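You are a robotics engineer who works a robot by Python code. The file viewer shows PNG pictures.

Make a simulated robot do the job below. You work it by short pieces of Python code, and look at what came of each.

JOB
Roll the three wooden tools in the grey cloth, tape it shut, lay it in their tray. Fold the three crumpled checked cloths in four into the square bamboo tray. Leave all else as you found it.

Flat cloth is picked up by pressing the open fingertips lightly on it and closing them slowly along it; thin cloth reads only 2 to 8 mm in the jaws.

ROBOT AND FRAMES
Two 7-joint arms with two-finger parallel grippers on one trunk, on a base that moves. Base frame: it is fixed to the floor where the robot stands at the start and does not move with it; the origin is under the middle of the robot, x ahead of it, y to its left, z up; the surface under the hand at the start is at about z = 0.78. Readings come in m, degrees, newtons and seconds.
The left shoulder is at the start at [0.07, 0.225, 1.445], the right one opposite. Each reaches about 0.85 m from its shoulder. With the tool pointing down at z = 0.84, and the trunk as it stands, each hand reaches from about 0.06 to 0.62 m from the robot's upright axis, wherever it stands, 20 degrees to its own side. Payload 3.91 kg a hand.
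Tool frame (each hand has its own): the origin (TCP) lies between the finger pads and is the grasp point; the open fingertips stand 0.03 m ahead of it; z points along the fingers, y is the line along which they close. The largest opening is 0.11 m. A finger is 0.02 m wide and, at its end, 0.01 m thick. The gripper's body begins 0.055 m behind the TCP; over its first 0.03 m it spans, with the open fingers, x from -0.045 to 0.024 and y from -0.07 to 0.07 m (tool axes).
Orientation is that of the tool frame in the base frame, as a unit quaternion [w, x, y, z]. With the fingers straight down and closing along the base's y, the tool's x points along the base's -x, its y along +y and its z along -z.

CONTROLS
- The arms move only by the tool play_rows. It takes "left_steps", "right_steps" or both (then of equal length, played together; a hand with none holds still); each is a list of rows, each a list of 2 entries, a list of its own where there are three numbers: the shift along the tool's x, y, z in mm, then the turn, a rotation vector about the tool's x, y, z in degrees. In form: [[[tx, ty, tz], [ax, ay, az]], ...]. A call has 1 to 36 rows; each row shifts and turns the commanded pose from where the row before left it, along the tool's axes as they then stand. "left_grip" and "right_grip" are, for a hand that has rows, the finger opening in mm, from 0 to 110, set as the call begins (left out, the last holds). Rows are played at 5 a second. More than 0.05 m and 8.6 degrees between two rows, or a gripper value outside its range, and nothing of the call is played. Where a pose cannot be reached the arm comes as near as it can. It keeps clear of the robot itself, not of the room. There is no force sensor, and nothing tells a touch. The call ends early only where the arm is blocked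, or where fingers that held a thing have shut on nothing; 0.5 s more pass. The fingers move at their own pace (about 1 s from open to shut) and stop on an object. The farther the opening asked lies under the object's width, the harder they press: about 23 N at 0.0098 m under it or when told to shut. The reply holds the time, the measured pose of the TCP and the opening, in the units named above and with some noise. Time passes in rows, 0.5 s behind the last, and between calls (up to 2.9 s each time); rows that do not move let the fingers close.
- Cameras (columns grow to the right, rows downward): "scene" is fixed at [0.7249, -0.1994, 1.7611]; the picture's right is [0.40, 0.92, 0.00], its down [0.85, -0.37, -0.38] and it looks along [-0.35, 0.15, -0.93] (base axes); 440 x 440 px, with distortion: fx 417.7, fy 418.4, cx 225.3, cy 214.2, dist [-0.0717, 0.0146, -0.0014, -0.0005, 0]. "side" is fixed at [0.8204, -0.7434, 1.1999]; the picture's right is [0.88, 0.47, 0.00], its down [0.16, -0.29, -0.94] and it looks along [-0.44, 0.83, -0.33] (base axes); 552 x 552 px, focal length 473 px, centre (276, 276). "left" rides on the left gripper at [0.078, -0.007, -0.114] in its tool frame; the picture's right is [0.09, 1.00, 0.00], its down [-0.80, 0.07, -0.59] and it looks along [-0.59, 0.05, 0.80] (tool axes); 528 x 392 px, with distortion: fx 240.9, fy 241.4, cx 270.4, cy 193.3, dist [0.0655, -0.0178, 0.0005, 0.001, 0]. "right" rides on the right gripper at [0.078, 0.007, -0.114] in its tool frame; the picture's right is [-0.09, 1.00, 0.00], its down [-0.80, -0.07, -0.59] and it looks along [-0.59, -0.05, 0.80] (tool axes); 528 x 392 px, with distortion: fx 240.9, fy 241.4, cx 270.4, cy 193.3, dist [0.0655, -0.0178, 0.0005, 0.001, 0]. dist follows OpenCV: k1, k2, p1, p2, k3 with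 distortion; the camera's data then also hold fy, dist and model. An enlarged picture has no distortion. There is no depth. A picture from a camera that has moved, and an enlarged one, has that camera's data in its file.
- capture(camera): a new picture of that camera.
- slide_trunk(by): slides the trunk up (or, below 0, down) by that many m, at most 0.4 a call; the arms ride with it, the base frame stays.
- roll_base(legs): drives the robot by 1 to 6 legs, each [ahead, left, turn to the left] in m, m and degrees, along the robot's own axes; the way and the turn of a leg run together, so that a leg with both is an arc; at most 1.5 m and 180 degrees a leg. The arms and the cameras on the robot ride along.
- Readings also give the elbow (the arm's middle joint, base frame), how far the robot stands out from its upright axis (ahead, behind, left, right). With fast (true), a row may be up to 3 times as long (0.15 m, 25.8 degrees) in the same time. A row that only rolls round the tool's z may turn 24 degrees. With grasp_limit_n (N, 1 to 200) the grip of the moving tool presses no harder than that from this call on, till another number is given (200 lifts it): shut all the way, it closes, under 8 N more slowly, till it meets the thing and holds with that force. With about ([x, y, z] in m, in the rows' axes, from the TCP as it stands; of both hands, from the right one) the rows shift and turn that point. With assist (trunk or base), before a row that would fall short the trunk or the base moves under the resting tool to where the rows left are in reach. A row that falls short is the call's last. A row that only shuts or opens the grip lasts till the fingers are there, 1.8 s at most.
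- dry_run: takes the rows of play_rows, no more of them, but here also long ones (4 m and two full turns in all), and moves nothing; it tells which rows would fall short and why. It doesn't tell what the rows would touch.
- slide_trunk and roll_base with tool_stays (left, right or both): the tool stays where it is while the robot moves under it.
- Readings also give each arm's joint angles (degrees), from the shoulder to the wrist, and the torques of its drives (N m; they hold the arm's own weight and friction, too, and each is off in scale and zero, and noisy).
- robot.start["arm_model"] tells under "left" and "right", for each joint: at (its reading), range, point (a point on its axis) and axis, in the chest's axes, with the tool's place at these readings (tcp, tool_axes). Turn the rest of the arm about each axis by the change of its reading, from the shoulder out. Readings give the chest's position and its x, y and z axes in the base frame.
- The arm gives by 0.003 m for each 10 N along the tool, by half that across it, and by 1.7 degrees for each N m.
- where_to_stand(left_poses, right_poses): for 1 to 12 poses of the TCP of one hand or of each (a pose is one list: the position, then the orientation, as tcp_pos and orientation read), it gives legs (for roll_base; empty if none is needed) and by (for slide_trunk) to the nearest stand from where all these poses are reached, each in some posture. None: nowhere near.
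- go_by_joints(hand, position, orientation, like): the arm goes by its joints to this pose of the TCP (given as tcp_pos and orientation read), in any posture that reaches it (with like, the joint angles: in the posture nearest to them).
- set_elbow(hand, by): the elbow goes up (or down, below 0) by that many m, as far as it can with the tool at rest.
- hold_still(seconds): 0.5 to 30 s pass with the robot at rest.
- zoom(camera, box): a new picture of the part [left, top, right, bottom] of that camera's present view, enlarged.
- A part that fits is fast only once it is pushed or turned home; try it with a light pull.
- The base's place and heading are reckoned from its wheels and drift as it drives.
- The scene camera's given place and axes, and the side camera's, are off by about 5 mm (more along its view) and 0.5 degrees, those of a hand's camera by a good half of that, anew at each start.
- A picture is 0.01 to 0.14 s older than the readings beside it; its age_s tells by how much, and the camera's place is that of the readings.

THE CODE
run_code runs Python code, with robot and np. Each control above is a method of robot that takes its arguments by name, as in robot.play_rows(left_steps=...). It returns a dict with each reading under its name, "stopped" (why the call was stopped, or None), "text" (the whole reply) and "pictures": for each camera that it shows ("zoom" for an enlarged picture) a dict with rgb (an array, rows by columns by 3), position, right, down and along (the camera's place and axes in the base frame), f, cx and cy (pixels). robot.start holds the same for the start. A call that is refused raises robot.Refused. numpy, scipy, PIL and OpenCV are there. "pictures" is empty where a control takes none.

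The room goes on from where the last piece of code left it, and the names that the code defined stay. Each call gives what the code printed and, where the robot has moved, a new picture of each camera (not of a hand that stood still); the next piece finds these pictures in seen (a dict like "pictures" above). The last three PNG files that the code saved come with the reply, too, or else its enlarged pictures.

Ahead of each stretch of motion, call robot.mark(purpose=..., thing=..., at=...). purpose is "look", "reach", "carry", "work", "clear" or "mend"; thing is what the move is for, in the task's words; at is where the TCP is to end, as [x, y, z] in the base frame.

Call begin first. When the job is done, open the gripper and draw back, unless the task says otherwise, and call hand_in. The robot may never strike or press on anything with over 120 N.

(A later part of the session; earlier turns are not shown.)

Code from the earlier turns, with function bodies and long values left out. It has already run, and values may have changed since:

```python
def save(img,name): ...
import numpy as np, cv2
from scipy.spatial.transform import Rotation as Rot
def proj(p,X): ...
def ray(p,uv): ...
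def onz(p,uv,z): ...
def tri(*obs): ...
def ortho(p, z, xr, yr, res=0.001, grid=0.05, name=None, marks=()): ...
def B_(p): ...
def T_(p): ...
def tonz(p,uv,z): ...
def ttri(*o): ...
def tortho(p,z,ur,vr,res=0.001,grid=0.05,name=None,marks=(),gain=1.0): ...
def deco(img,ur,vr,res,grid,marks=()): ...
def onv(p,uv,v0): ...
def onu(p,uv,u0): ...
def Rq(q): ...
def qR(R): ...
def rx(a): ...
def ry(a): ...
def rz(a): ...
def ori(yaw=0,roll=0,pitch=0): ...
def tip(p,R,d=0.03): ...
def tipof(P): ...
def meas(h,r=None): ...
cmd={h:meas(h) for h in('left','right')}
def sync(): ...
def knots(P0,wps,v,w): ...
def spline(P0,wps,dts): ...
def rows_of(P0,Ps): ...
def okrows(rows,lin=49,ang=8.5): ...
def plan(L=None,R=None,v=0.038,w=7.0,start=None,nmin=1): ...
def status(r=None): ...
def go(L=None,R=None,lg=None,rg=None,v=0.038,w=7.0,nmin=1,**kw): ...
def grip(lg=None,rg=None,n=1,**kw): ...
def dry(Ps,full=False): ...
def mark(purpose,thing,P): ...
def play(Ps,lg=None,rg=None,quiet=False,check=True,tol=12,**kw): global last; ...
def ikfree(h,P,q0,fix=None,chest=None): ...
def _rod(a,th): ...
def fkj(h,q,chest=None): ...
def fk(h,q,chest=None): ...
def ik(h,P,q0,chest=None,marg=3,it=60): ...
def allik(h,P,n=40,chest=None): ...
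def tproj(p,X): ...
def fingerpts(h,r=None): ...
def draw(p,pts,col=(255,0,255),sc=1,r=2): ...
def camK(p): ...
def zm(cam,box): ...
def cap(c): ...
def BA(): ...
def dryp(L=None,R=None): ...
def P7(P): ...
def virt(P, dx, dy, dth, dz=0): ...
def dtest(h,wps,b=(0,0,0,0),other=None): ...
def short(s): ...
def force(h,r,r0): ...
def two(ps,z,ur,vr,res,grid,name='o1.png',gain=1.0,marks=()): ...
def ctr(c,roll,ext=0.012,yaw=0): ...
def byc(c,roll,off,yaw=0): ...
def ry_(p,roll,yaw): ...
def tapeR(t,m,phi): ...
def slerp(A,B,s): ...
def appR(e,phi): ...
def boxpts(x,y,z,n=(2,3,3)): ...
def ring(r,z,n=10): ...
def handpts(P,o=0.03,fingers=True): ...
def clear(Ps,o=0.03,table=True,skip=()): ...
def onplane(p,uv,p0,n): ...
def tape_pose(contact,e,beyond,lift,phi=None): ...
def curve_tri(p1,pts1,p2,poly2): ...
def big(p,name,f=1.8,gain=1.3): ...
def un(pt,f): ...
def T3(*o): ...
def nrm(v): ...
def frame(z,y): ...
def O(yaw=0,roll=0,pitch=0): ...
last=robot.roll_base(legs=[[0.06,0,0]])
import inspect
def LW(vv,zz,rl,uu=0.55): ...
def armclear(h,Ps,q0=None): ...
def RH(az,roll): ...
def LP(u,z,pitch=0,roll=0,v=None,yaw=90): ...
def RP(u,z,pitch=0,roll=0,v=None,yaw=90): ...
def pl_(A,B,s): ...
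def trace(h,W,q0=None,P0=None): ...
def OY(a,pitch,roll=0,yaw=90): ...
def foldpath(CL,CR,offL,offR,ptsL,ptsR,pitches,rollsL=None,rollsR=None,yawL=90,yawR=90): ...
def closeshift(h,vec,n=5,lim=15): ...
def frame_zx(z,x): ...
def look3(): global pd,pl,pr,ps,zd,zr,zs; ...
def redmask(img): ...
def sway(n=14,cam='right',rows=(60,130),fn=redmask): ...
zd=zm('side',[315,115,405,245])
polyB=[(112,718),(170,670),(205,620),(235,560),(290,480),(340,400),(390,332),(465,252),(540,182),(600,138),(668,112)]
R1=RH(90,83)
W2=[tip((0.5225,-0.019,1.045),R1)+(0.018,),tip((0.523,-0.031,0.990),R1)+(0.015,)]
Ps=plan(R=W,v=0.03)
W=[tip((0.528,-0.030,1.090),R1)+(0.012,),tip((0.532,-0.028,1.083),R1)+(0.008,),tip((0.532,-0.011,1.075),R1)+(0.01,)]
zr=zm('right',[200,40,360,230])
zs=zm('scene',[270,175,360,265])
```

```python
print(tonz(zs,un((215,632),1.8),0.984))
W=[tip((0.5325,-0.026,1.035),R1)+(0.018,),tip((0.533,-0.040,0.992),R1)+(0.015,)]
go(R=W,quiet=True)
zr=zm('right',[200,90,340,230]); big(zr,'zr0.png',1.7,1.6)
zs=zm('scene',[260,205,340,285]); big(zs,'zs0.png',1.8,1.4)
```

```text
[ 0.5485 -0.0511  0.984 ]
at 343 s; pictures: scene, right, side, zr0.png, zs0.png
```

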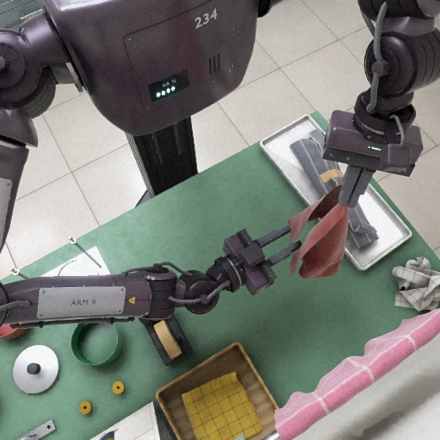

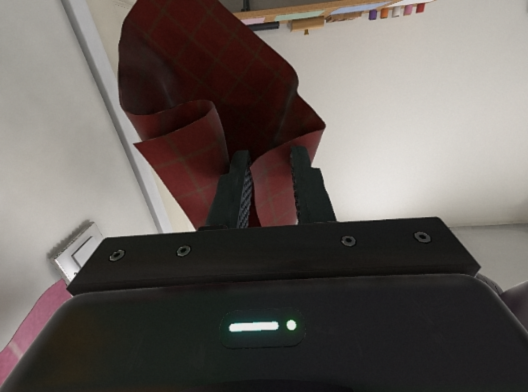

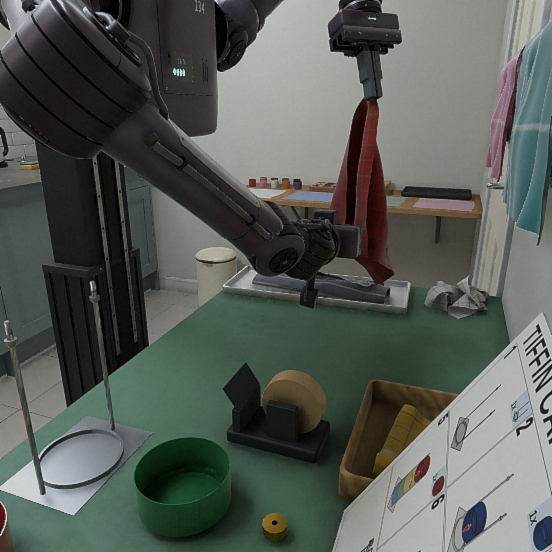

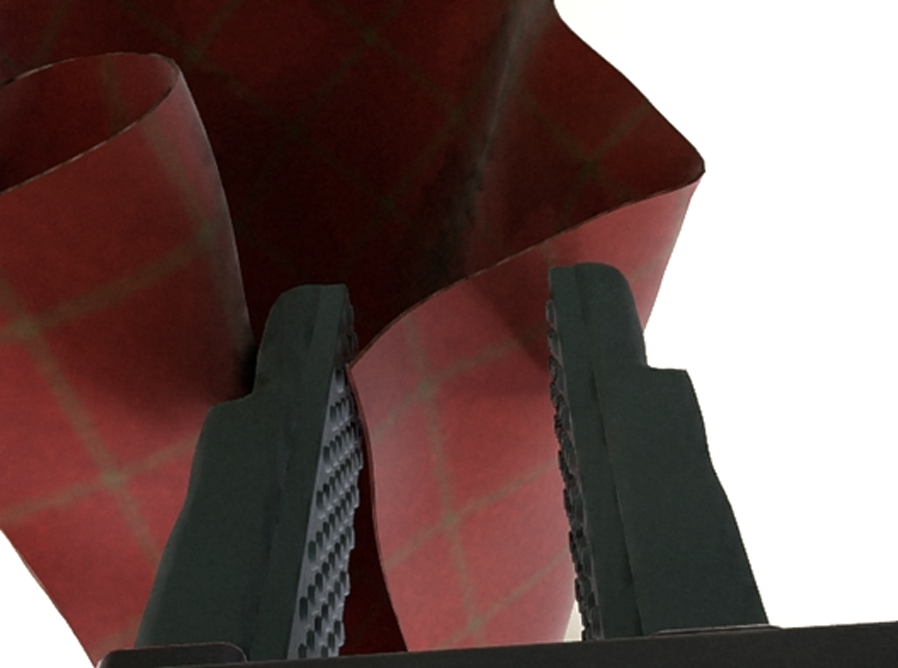

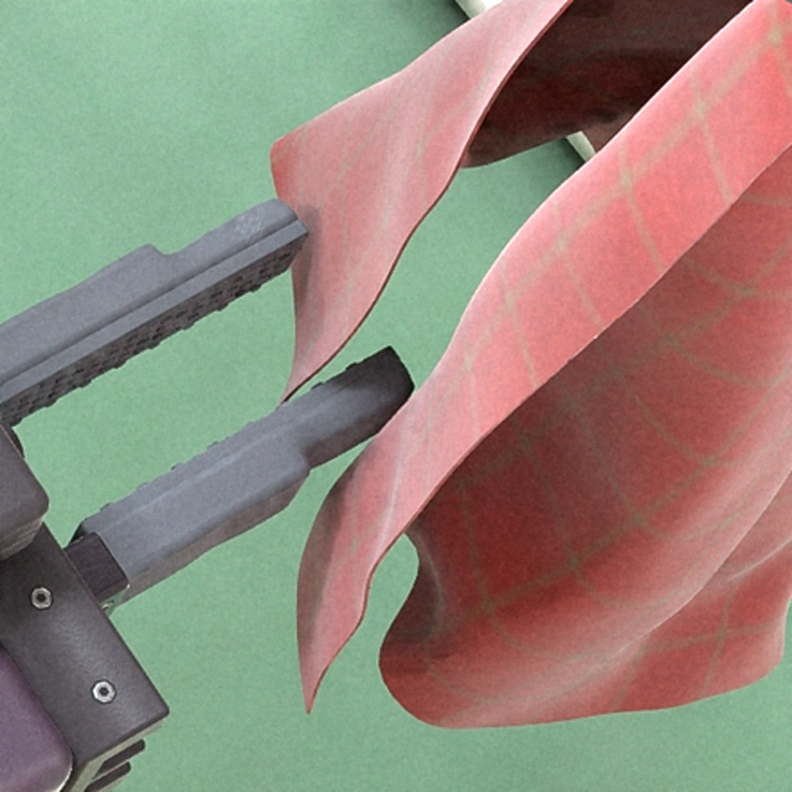

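```python
p,R=meas('right'); o=last['right_opening']/2
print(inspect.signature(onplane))
def intool(h,pic,uv,y):
    p,R=meas(h); a_=tonz(pic,uv,0.5); b_=tonz(pic,uv,1.5); A=R.T@(a_-p); B=R.T@(b_-p); s=(y-A[1])/(B[1]-A[1]); return A+s*(B-A)-np.array([0,0,0.03])
print(T3((zr,(348,367),1.7),(zs,(283,401),1.8)))
X=T3((zr,(348,367),1.7),(zs,(283,401),1.8))[0]; print(np.round((R.T@(X-tipof((p,R))))*1000,1))
closeshift('right',np.array((0.006,0,-0.001)),n=3,lim=25)
zr=zm('right',[200,90,340,230]); big(zr,'zr0.png',1.7,1.6)
zs=zm('scene',[260,205,340,285]); big(zs,'zs0.png',1.8,1.4)
```

```text
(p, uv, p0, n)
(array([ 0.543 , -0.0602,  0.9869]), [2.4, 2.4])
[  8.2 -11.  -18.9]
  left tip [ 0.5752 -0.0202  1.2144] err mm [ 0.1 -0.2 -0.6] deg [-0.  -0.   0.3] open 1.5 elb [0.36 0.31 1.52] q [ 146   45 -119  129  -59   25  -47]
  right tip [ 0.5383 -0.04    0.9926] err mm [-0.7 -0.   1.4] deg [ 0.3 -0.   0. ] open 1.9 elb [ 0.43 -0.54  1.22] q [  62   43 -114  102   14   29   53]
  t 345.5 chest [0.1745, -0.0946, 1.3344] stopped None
at 346 s; pictures: scene, right, side, zr0.png, zs0.png
```

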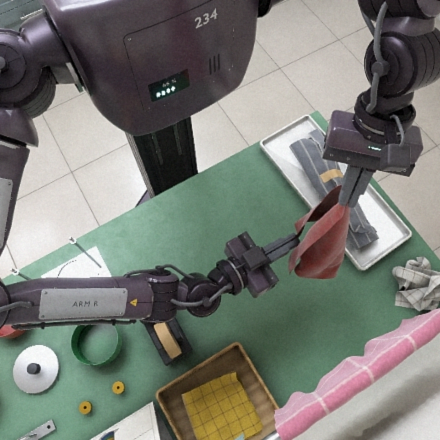

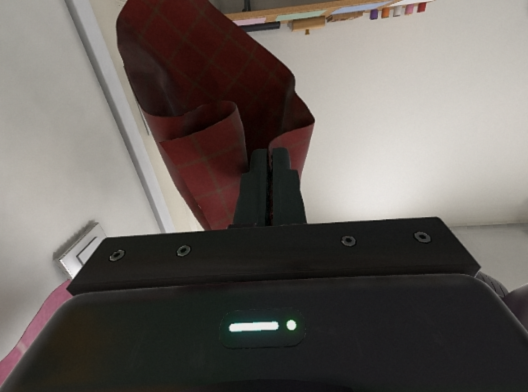

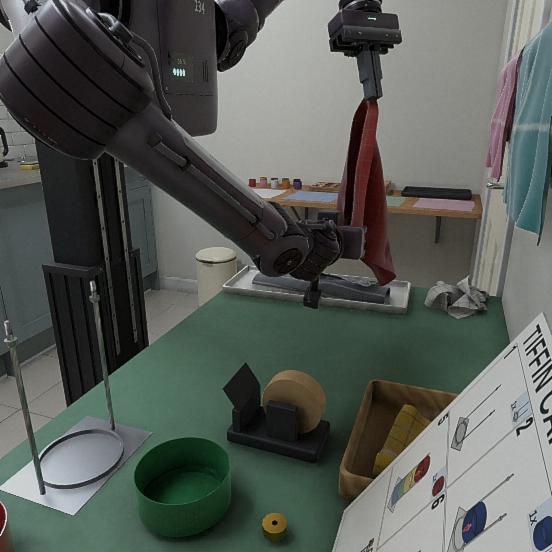

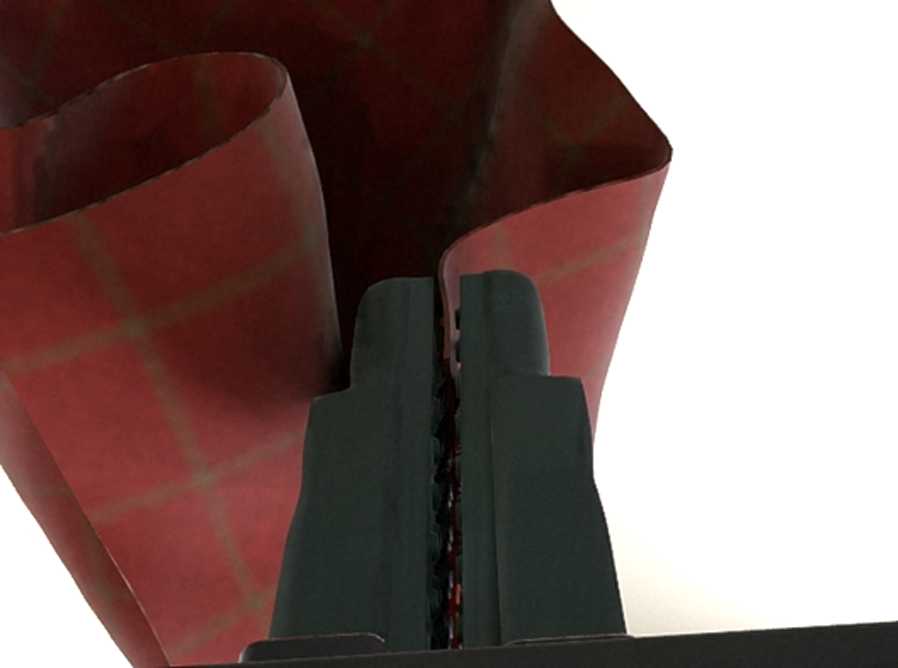

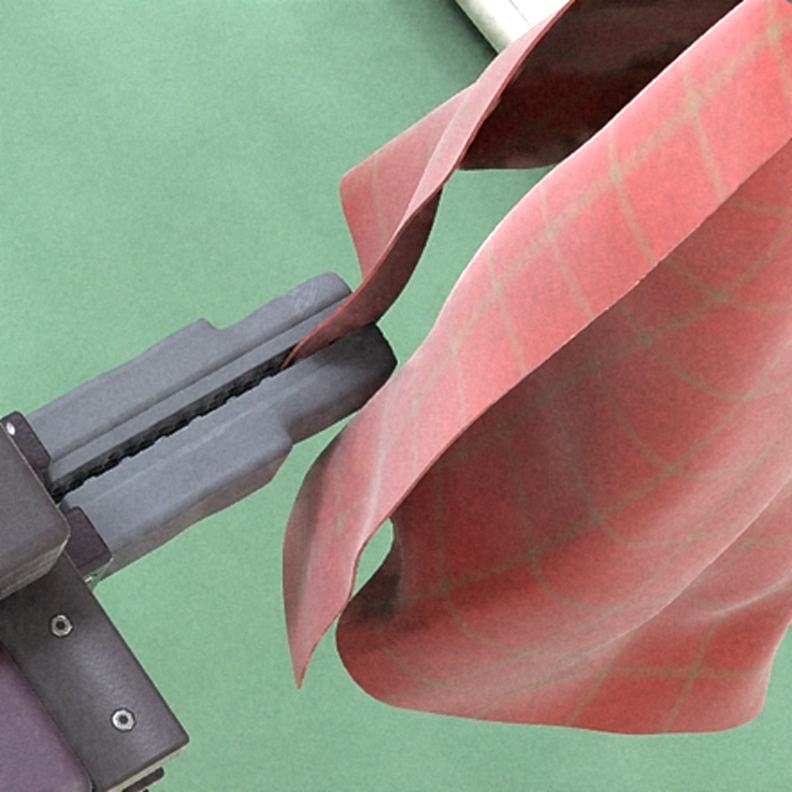

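```python
VL,VR=0.041,-0.202
RL0=cmd['left'][1]; RL1=O(-90,0,8)
L0=[tip((0.585,0.01,1.185),slerp(RL0,RL1,0.35)),tip((0.60,0.033,1.135),slerp(RL0,RL1,0.7)),LP(0.615,1.085,8,yaw=-90)]
R0=[tip((0.55,-0.11,1.005),RH(90,60)),tip((0.585,-0.175,1.04),O(90,30,4)),RP(0.615,1.085,8,3)]
seq=[(0.570,1.04,10),(0.475,0.967,8),(0.385,0.91,0),(0.435,0.89,-8),(0.49,0.85,-20),(0.545,0.798,-30)]
Lx=L0+[LP(*s,yaw=-90) for s in seq]; Rx=R0+[RP(*s,0) for s in seq]
t=dtest('left',Lx,other=Rx); print(t); clear(plan(Lx,Rx),0.002)
print(np.degrees(Rot.from_matrix(RL1@RL0.T).as_rotvec()))
Ps=plan(L0,R0,v=0.03,w=8)
print(np.round([np.linalg.norm(tipof(a_)-tipof(b_)) for a_,b_ in zip(Ps['left'],Ps['right'])],3))
if t=='ok':
    mark('work','red checked cloth',R0[-1])
    play(Ps)
    pl=cap('left'); pr=cap('right'); ps=cap('scene'); pd=cap('side')
    zd=zm('side',[290,165,500,375]); big(zd,'zd.png',1.4,1.6)
    zs=zm('scene',[255,205,385,335]); big(zs,'zs.png',1.8,1.2)
```

```text
ok
clear mm {'left': {'bodyz': 57}, 'right': {'btrayL': 17, 'btrayN': 19, 'bodyz': 57}}
[-18.9209  19.5031 131.6718]
[0.225 0.223 0.22  0.219 0.218 0.219 0.219 0.22  0.221 0.223 0.225 0.227 0.229 0.23  0.231 0.233 0.237 0.24  0.243]
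  left tip [0.6152 0.0396 1.0848] err mm [ 0.3 -1.4 -0.2] deg [ 0.   0.1 -0.2] open 1.5 elb [0.44 0.28 1.46] q [ 123   39 -121  117  -68   10   75]
  right tip [ 0.6143 -0.2024  1.0863] err mm [-0.8 -0.3  1.3] deg [-0.  -0.1 -0.2] open 1.9 elb [ 0.47 -0.48  1.46] q [ 118   30 -114  114  -67   11   83]
  t 351.7 chest [0.1754, -0.0941, 1.3357] stopped None
at 353 s; pictures: scene, right, left, side, zd.png, zs.png
```

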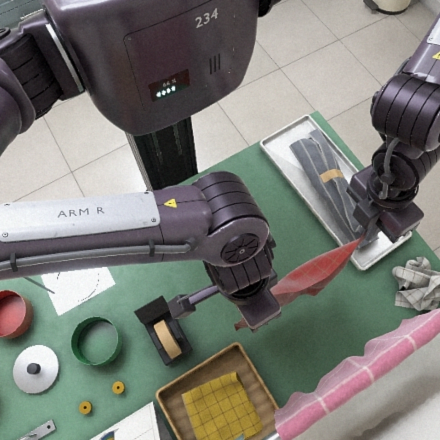

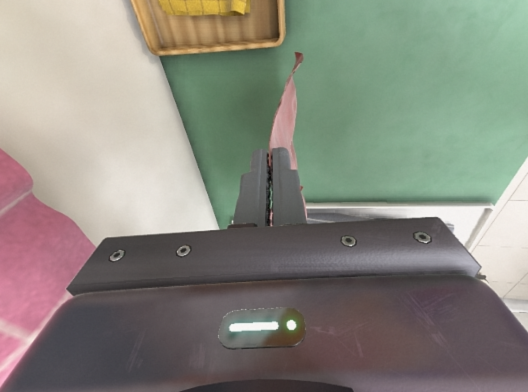

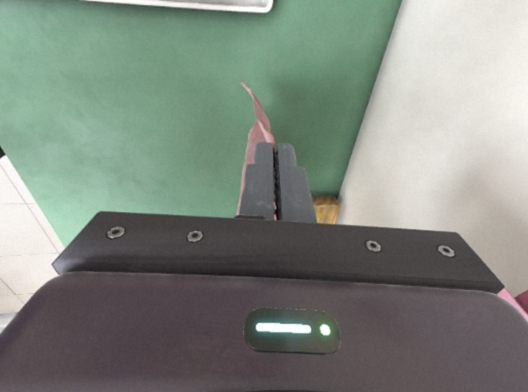

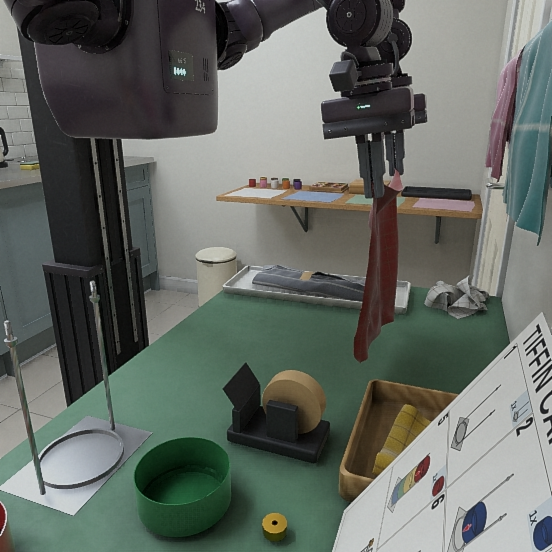

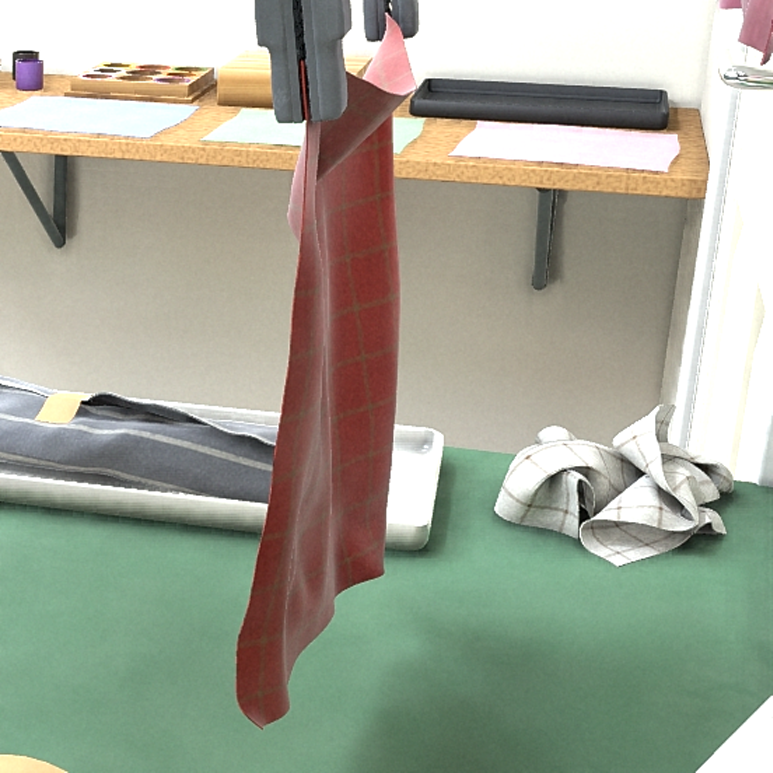

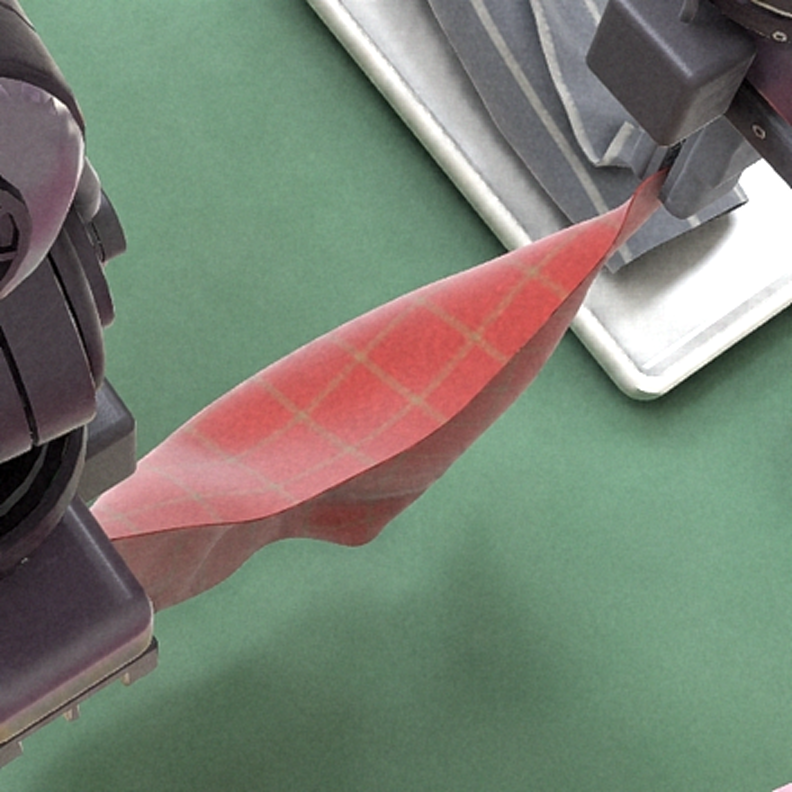

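```python
VL,VR=0.046,-0.207
go([LP(0.612,1.078,8,yaw=-90)],[RP(0.612,1.078,8,3)],v=0.01)
zd=zm('side',[290,165,500,375]); big(zd,'zd.png',1.4,1.6)
zs=zm('scene',[255,205,385,335]); big(zs,'zs.png',1.8,1.2)
```

```text
left tip [0.6124 0.0444 1.0774] err mm [ 0.4 -1.6 -0.6] deg [ 0.   0.1 -0.2] open 1.5 elb [0.44 0.28 1.46] q [ 123   39 -123  118  -67   10   75]
  right tip [ 0.6113 -0.2072  1.0797] err mm [-0.7 -0.3  1.7] deg [ 0.1 -0.1 -0.2] open 1.9 elb [ 0.46 -0.48  1.46] q [ 118   30 -116  115  -66   10   83]
  t 353.5 chest [0.1754, -0.0944, 1.3362] stopped None
at 354 s; pictures: scene, right, left, side, zd.png, zs.png
```

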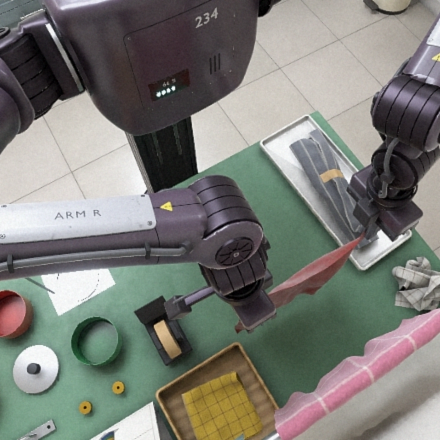

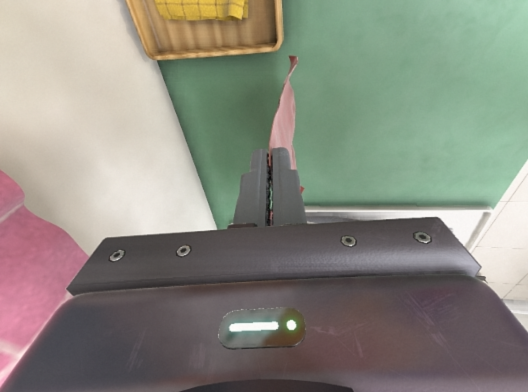

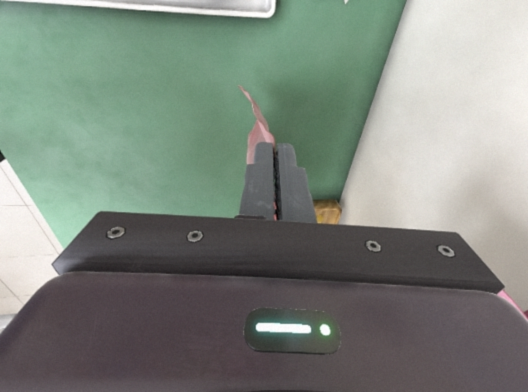

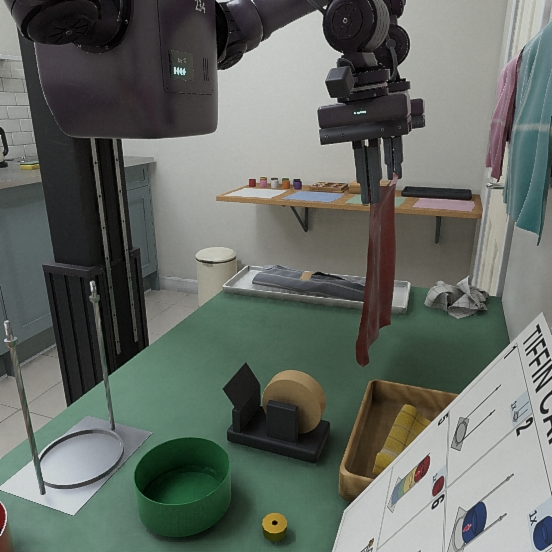

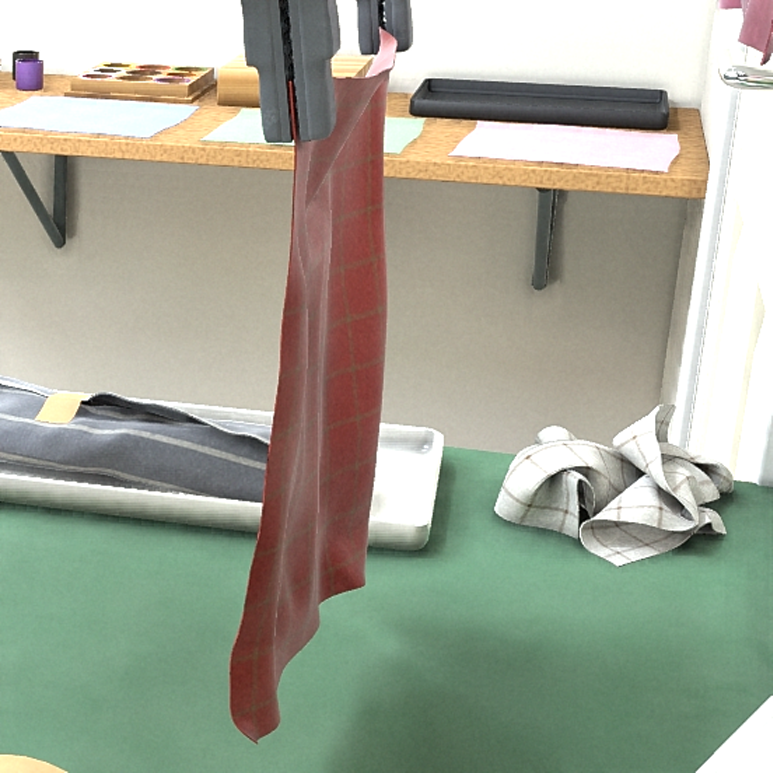

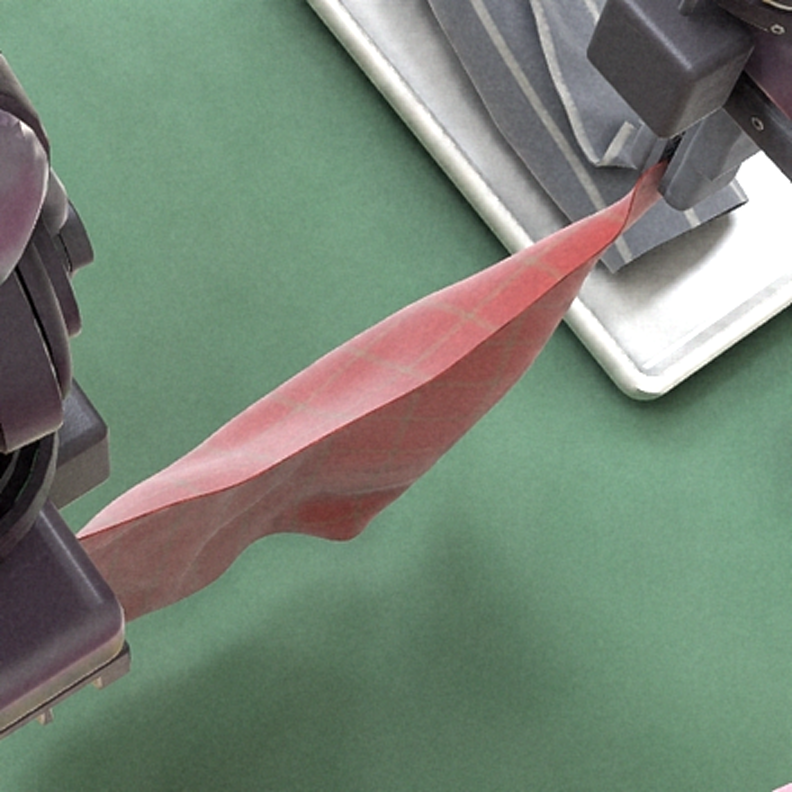

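```python
VL,VR=0.049,-0.2085
seq=[(0.588,1.043,8),(0.53,1.015,9),(0.455,0.963,6),(0.385,0.912,0)]
Lx=[LP(*s,yaw=-90) for s in seq]; Rx=[RP(*s,2) for s in seq]
mark('work','red checked cloth',Rx[-1])
go(Lx,Rx,v=0.028)
pl=cap('left'); pr=cap('right'); ps=cap('scene'); pd=cap('side')
zs=zm('scene',[165,135,345,315]); big(zs,'zs.png',1.8,1.2)
zd=zm('side',[215,230,405,420]); big(zd,'zd.png',1.5,1.6)
```

```text
left tip [0.3846 0.049  0.9117] err mm [-0.4 -0.  -0.3] deg [ 0.2 -0.  -0.3] open 1.5 elb [0.45 0.31 1.31] q [  87   46 -125  139  -66  -29   88]
  right tip [ 0.3839 -0.2085  0.9128] err mm [-1.2 -0.1  0.8] deg [ 0.2 -0.2 -0.1] open 1.9 elb [ 0.51 -0.44  1.34] q [  94   21 -128  135  -57  -23  106]
  t 357.0 chest [0.1739, -0.0941, 1.3351] stopped None
at 357 s; pictures: scene, right, left, side, zs.png, zd.png
```

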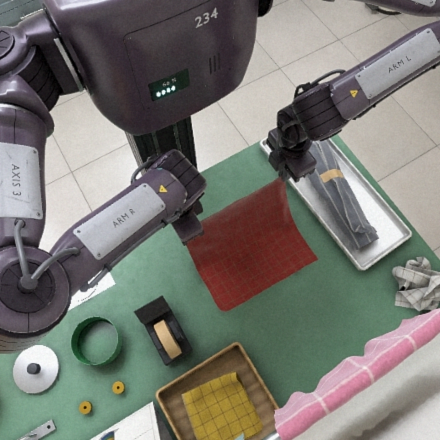

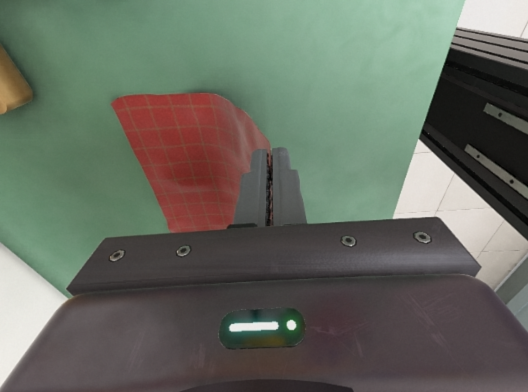

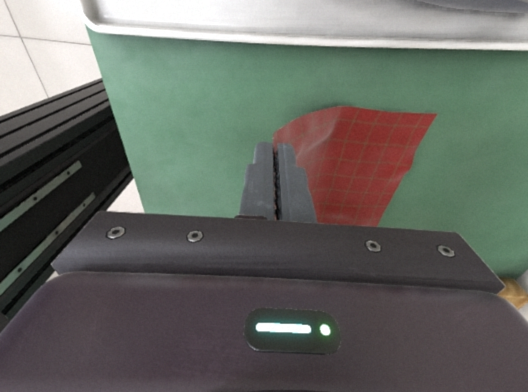

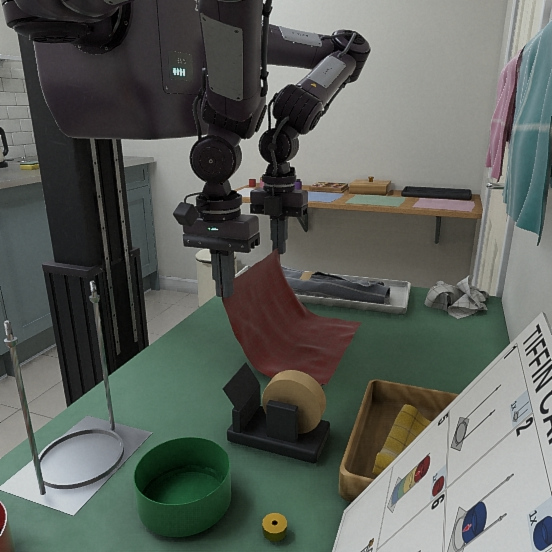

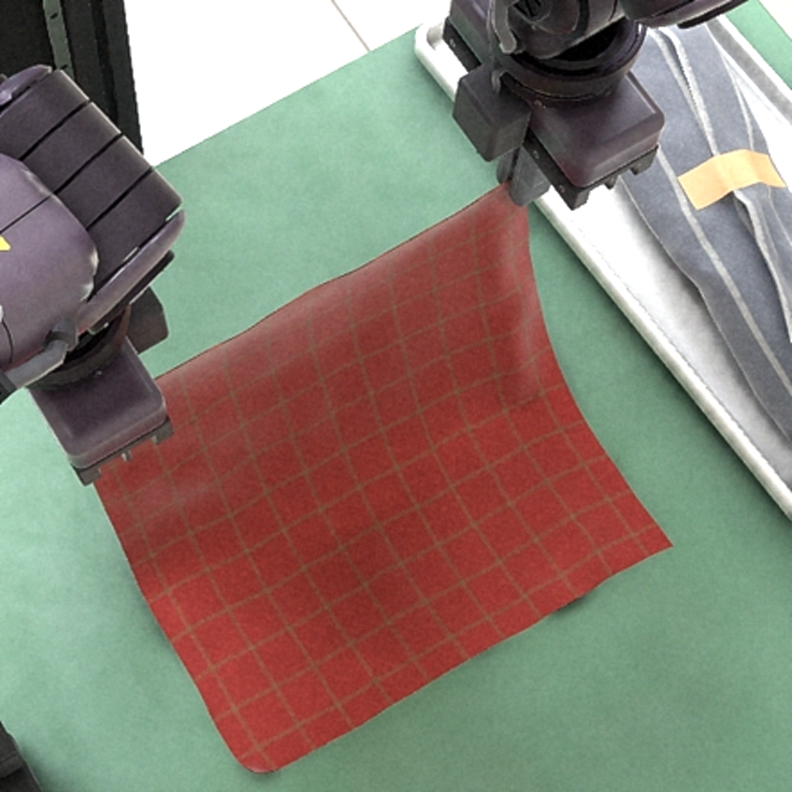

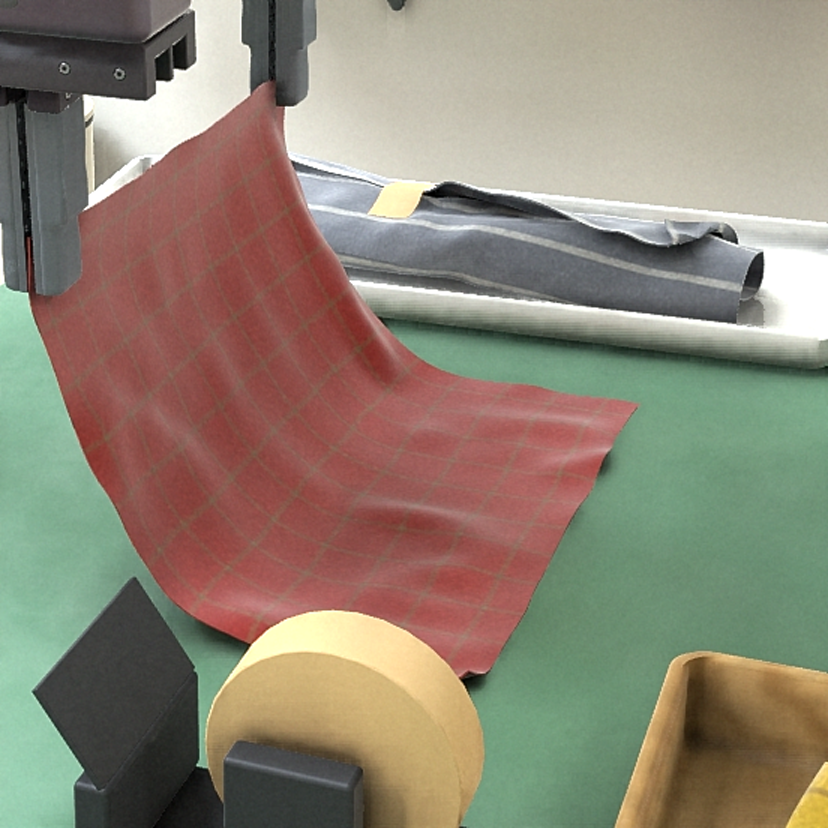

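```python
zs2=zm('scene',[205,290,245,325]); big(zs2,'zs.png',1.6,1.4)
zr=zm('right',[100,80,160,125]); big(zr,'zr.png',1.5,1.3)
two([zs],0.783,(0.42,0.60),(-0.25,0.09),0.0003,0.02,'o1.png',gain=1.3)
```

```text
at 357 s; pictures: zs.png, zr.png, o1.png
```

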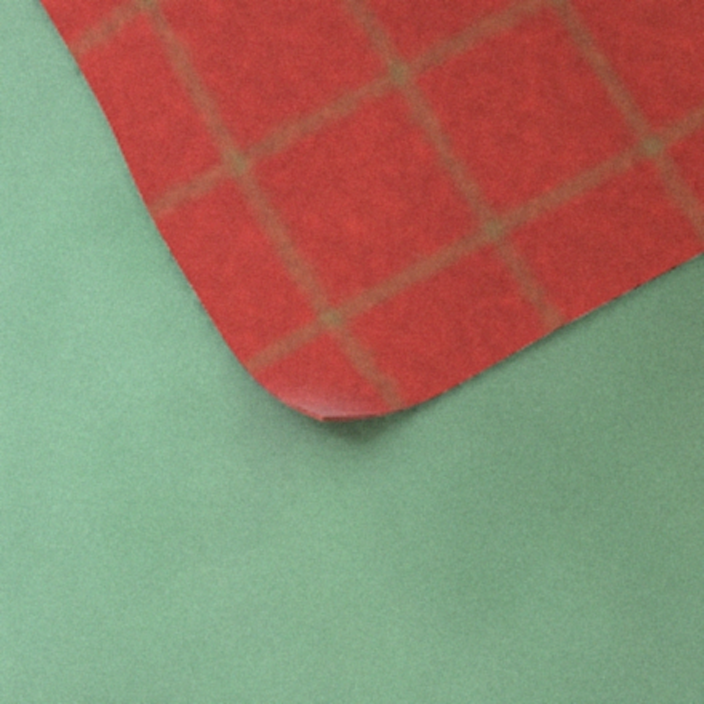

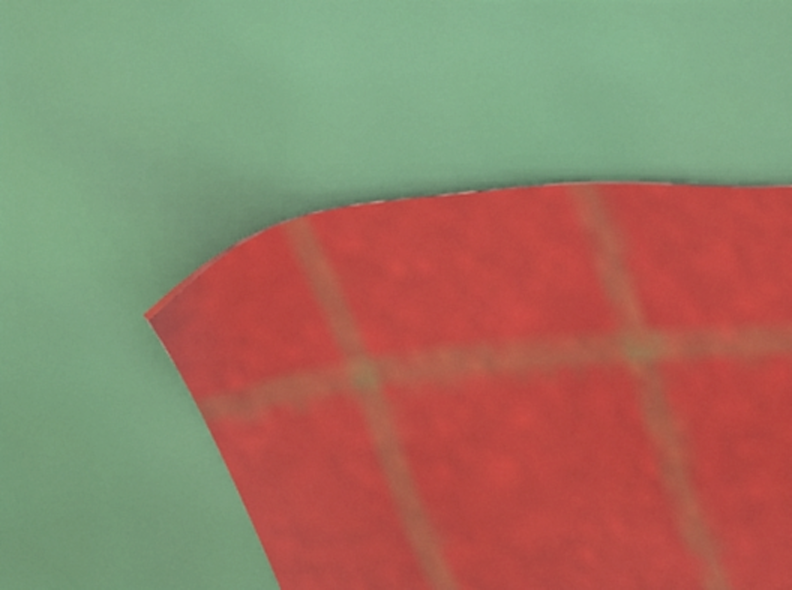

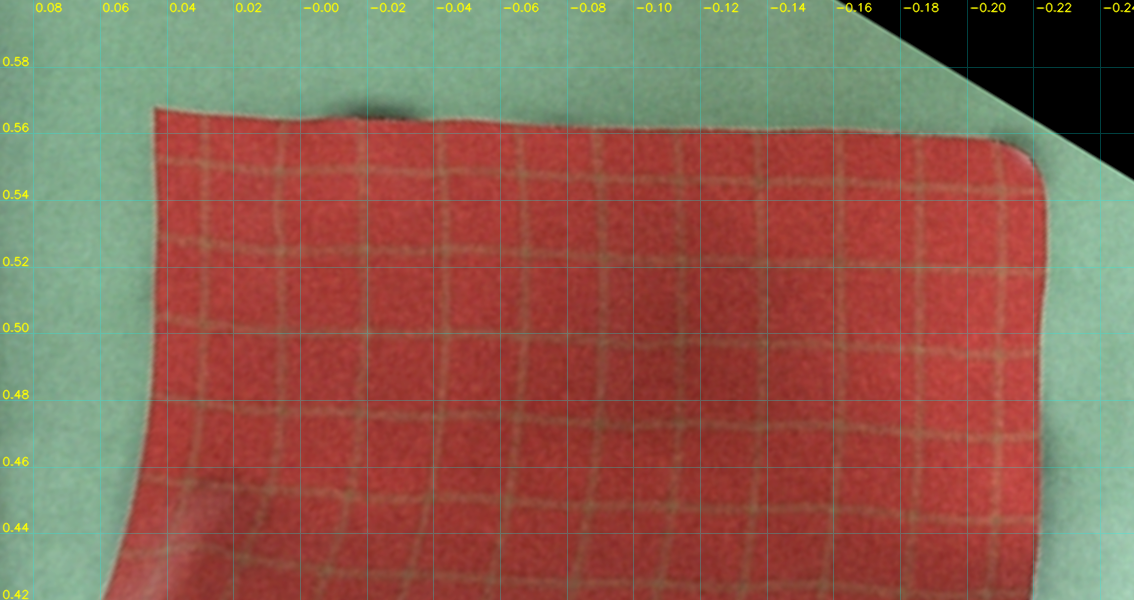

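```python
def foldpath(CL,CR,offL,offR,dL,dR,yawL=90,yawR=90,side=None):
    CL=np.array(CL,float);CR=np.array(CR,float); n=nrm(CL-CR); d=np.array([n[1],-n[0]]); a=np.degrees(np.arctan2(d[1],d[0])); hf=(side or np.linalg.norm(CL-CR))/2
    out=[]
    for F,dd,yw in((CL-hf*d-offL*n,dL,yawL),(CR-hf*d+offR*n,dR,yawR)):
        l=hf-dd; W=[tip((*(F+s*d),0.783+h),OY(a*k,p,0,yw)) for s,h,p,k in((0,0.89*l,-8,0.6),(0.55*l,0.57*l,-20,1),(l,0.015,-30,1))]
        W[-1]+=(0.02,); out.append(W)
    return out[0],out[1],a,np.r_[d,0],np.r_[n,0]
Lx,Rx,a,d3,n3=foldpath((0.567,0.044),(0.558,-0.224),0.005,0.009,0.019,0.021,yawL=-90)
Ps=plan(Lx,Rx,v=0.026); clear(Ps,0.002)
print(np.round([np.linalg.norm(tipof(a_)-tipof(b_)) for a_,b_ in zip(Ps['left'],Ps['right'])],3))
mark('work','red checked cloth',Rx[-1])
play(Ps)
pl=cap('left'); pr=cap('right'); ps=cap('scene'); pd=cap('side')
zs=zm('scene',[170,160,350,330]); big(zs,'zs.png',1.8,1.2)
zl=zm('left',[130,70,330,220]); big(zl,'zl.png',1.6,1.3)
zr=zm('right',[220,80,400,230]); big(zr,'zr.png',1.6,1.3)
```

```text
clear mm {'left': {'bodyz': 57}, 'right': {'disproll': 39, 'btrayL': 18, 'btrayN': 17, 'bodyz': 57}}
[0.257 0.255 0.254 0.254 0.254 0.254 0.254 0.254 0.254 0.254 0.254]
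  left tip [0.5479 0.0393 0.7965] err mm [ 0.  -0.5 -1.5] deg [ 0.1 -0.  -0.2] open 1.5 elb [0.51 0.16 1.25] q [  74   14 -125   60  -69   27   45]
  right tip [ 0.5374 -0.2141  0.7985] err mm [-0.   0.3  0.6] deg [-0.1 -0.3  0. ] open 1.9 elb [ 0.51 -0.37  1.25] q [  76    8 -127   62  -64   30   58]
  t 359.9 chest [0.1765, -0.0943, 1.3355] stopped None
at 360 s; pictures: scene, right, left, side, zs.png, zl.png, zr.png
```

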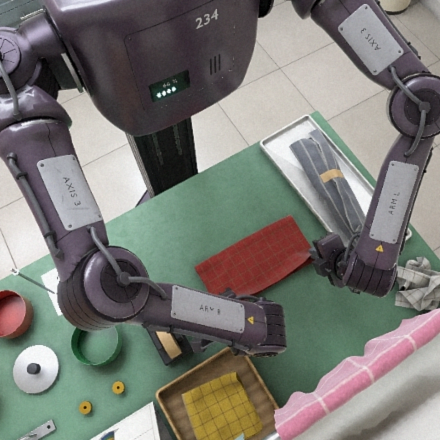

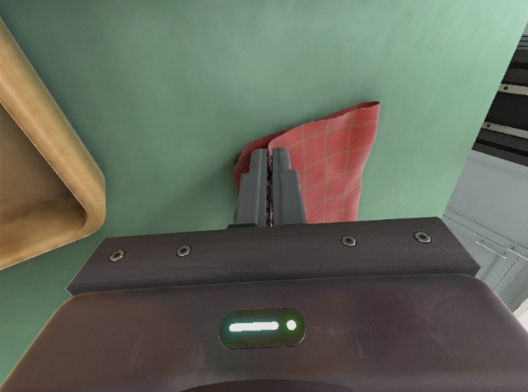

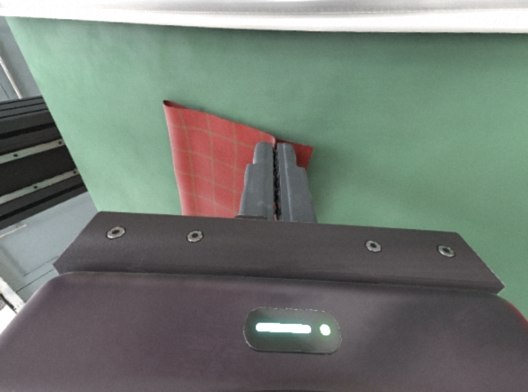

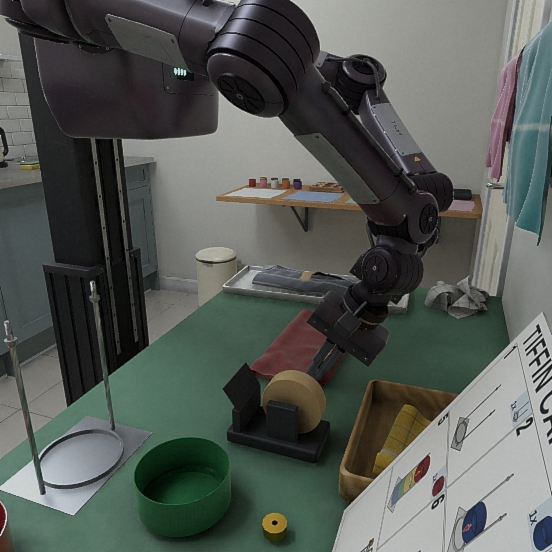

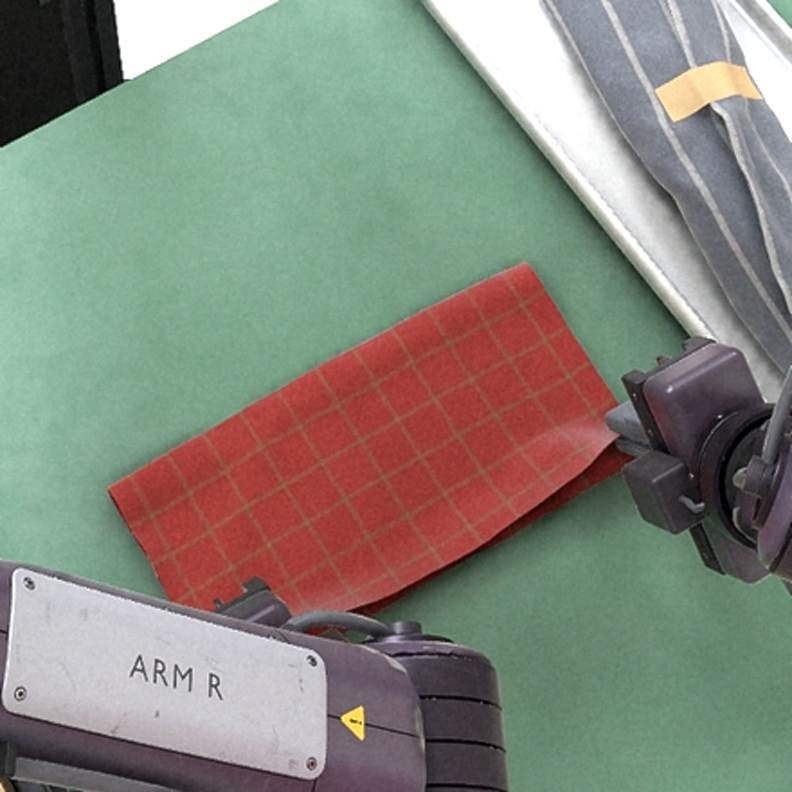

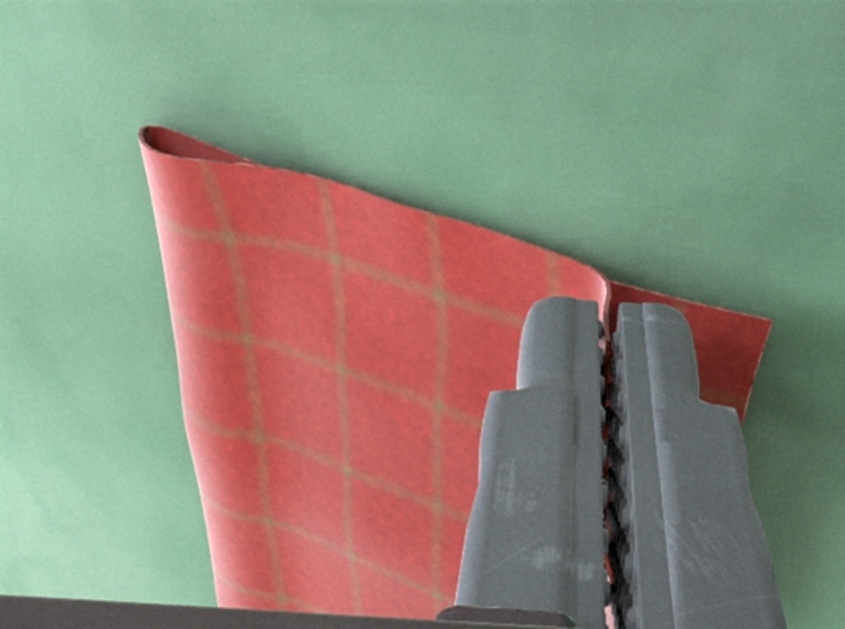

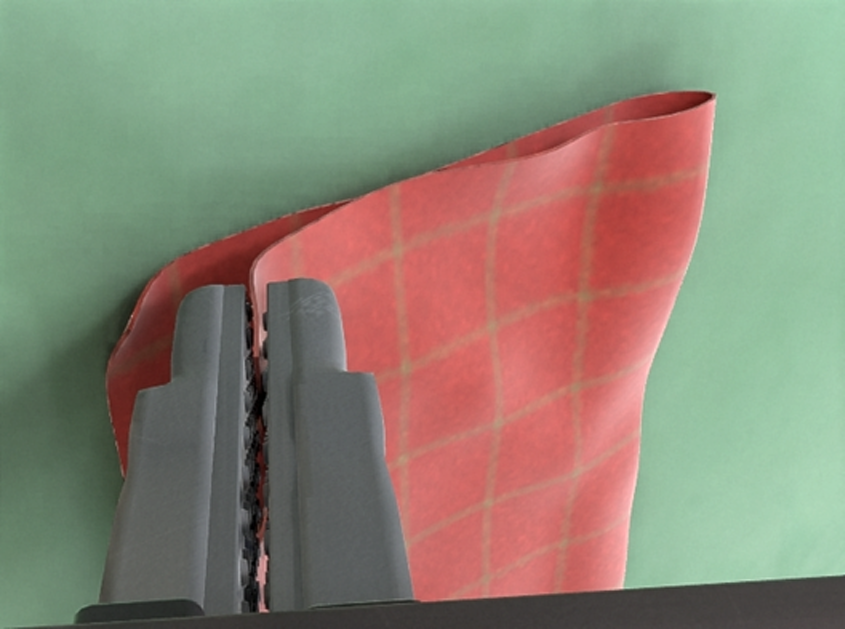

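```python
import inspect
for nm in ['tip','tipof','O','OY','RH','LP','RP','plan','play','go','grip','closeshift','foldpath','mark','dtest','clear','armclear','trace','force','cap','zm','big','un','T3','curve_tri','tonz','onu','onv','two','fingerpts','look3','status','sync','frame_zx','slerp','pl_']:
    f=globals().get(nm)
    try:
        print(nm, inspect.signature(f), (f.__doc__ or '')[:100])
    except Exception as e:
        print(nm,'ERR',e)
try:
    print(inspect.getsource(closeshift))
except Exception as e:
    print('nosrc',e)
status()
print(a,d3,n3)
```

```text
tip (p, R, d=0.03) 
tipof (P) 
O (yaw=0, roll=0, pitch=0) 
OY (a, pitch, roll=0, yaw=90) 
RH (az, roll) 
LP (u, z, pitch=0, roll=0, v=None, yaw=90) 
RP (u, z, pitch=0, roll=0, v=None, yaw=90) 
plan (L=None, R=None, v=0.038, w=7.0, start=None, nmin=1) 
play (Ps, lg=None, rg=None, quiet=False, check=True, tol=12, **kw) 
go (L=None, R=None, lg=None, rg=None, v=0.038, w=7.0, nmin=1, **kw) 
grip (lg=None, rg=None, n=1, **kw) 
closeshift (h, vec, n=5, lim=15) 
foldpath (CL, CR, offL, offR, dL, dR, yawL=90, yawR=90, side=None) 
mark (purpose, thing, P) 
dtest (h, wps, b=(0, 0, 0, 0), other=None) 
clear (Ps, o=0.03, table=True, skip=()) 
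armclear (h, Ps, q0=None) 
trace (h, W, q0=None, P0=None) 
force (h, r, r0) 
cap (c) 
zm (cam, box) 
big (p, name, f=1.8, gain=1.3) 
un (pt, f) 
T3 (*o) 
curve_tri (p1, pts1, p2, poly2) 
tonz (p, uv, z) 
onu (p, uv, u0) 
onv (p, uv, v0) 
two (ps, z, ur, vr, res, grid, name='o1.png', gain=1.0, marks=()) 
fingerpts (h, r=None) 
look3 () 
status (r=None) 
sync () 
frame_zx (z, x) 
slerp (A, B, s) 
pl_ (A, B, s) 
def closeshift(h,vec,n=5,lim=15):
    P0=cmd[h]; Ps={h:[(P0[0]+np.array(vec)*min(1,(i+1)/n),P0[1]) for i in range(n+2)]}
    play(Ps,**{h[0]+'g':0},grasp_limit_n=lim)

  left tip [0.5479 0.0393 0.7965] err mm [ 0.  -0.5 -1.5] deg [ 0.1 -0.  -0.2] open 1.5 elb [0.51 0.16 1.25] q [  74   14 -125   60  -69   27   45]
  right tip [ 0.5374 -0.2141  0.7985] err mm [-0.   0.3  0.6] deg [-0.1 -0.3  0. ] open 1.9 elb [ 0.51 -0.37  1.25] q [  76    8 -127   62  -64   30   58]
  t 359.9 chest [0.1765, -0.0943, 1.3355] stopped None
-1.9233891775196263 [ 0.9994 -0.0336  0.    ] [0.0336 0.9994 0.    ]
at 360 s; pictures: none, as the robot has not moved
```

```python
p=cap('scene'); big(p,'a.png',2.0,1.2)
p=cap('side'); big(p,'b.png',1.8,1.2)
two([zm('scene',[165,215,345,395])],0.783,(0.38,0.66),(-0.28,0.10),0.0005,0.02,'c.png',1.2)
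```

```text
at 360 s; pictures: a.png, b.png, c.png
```

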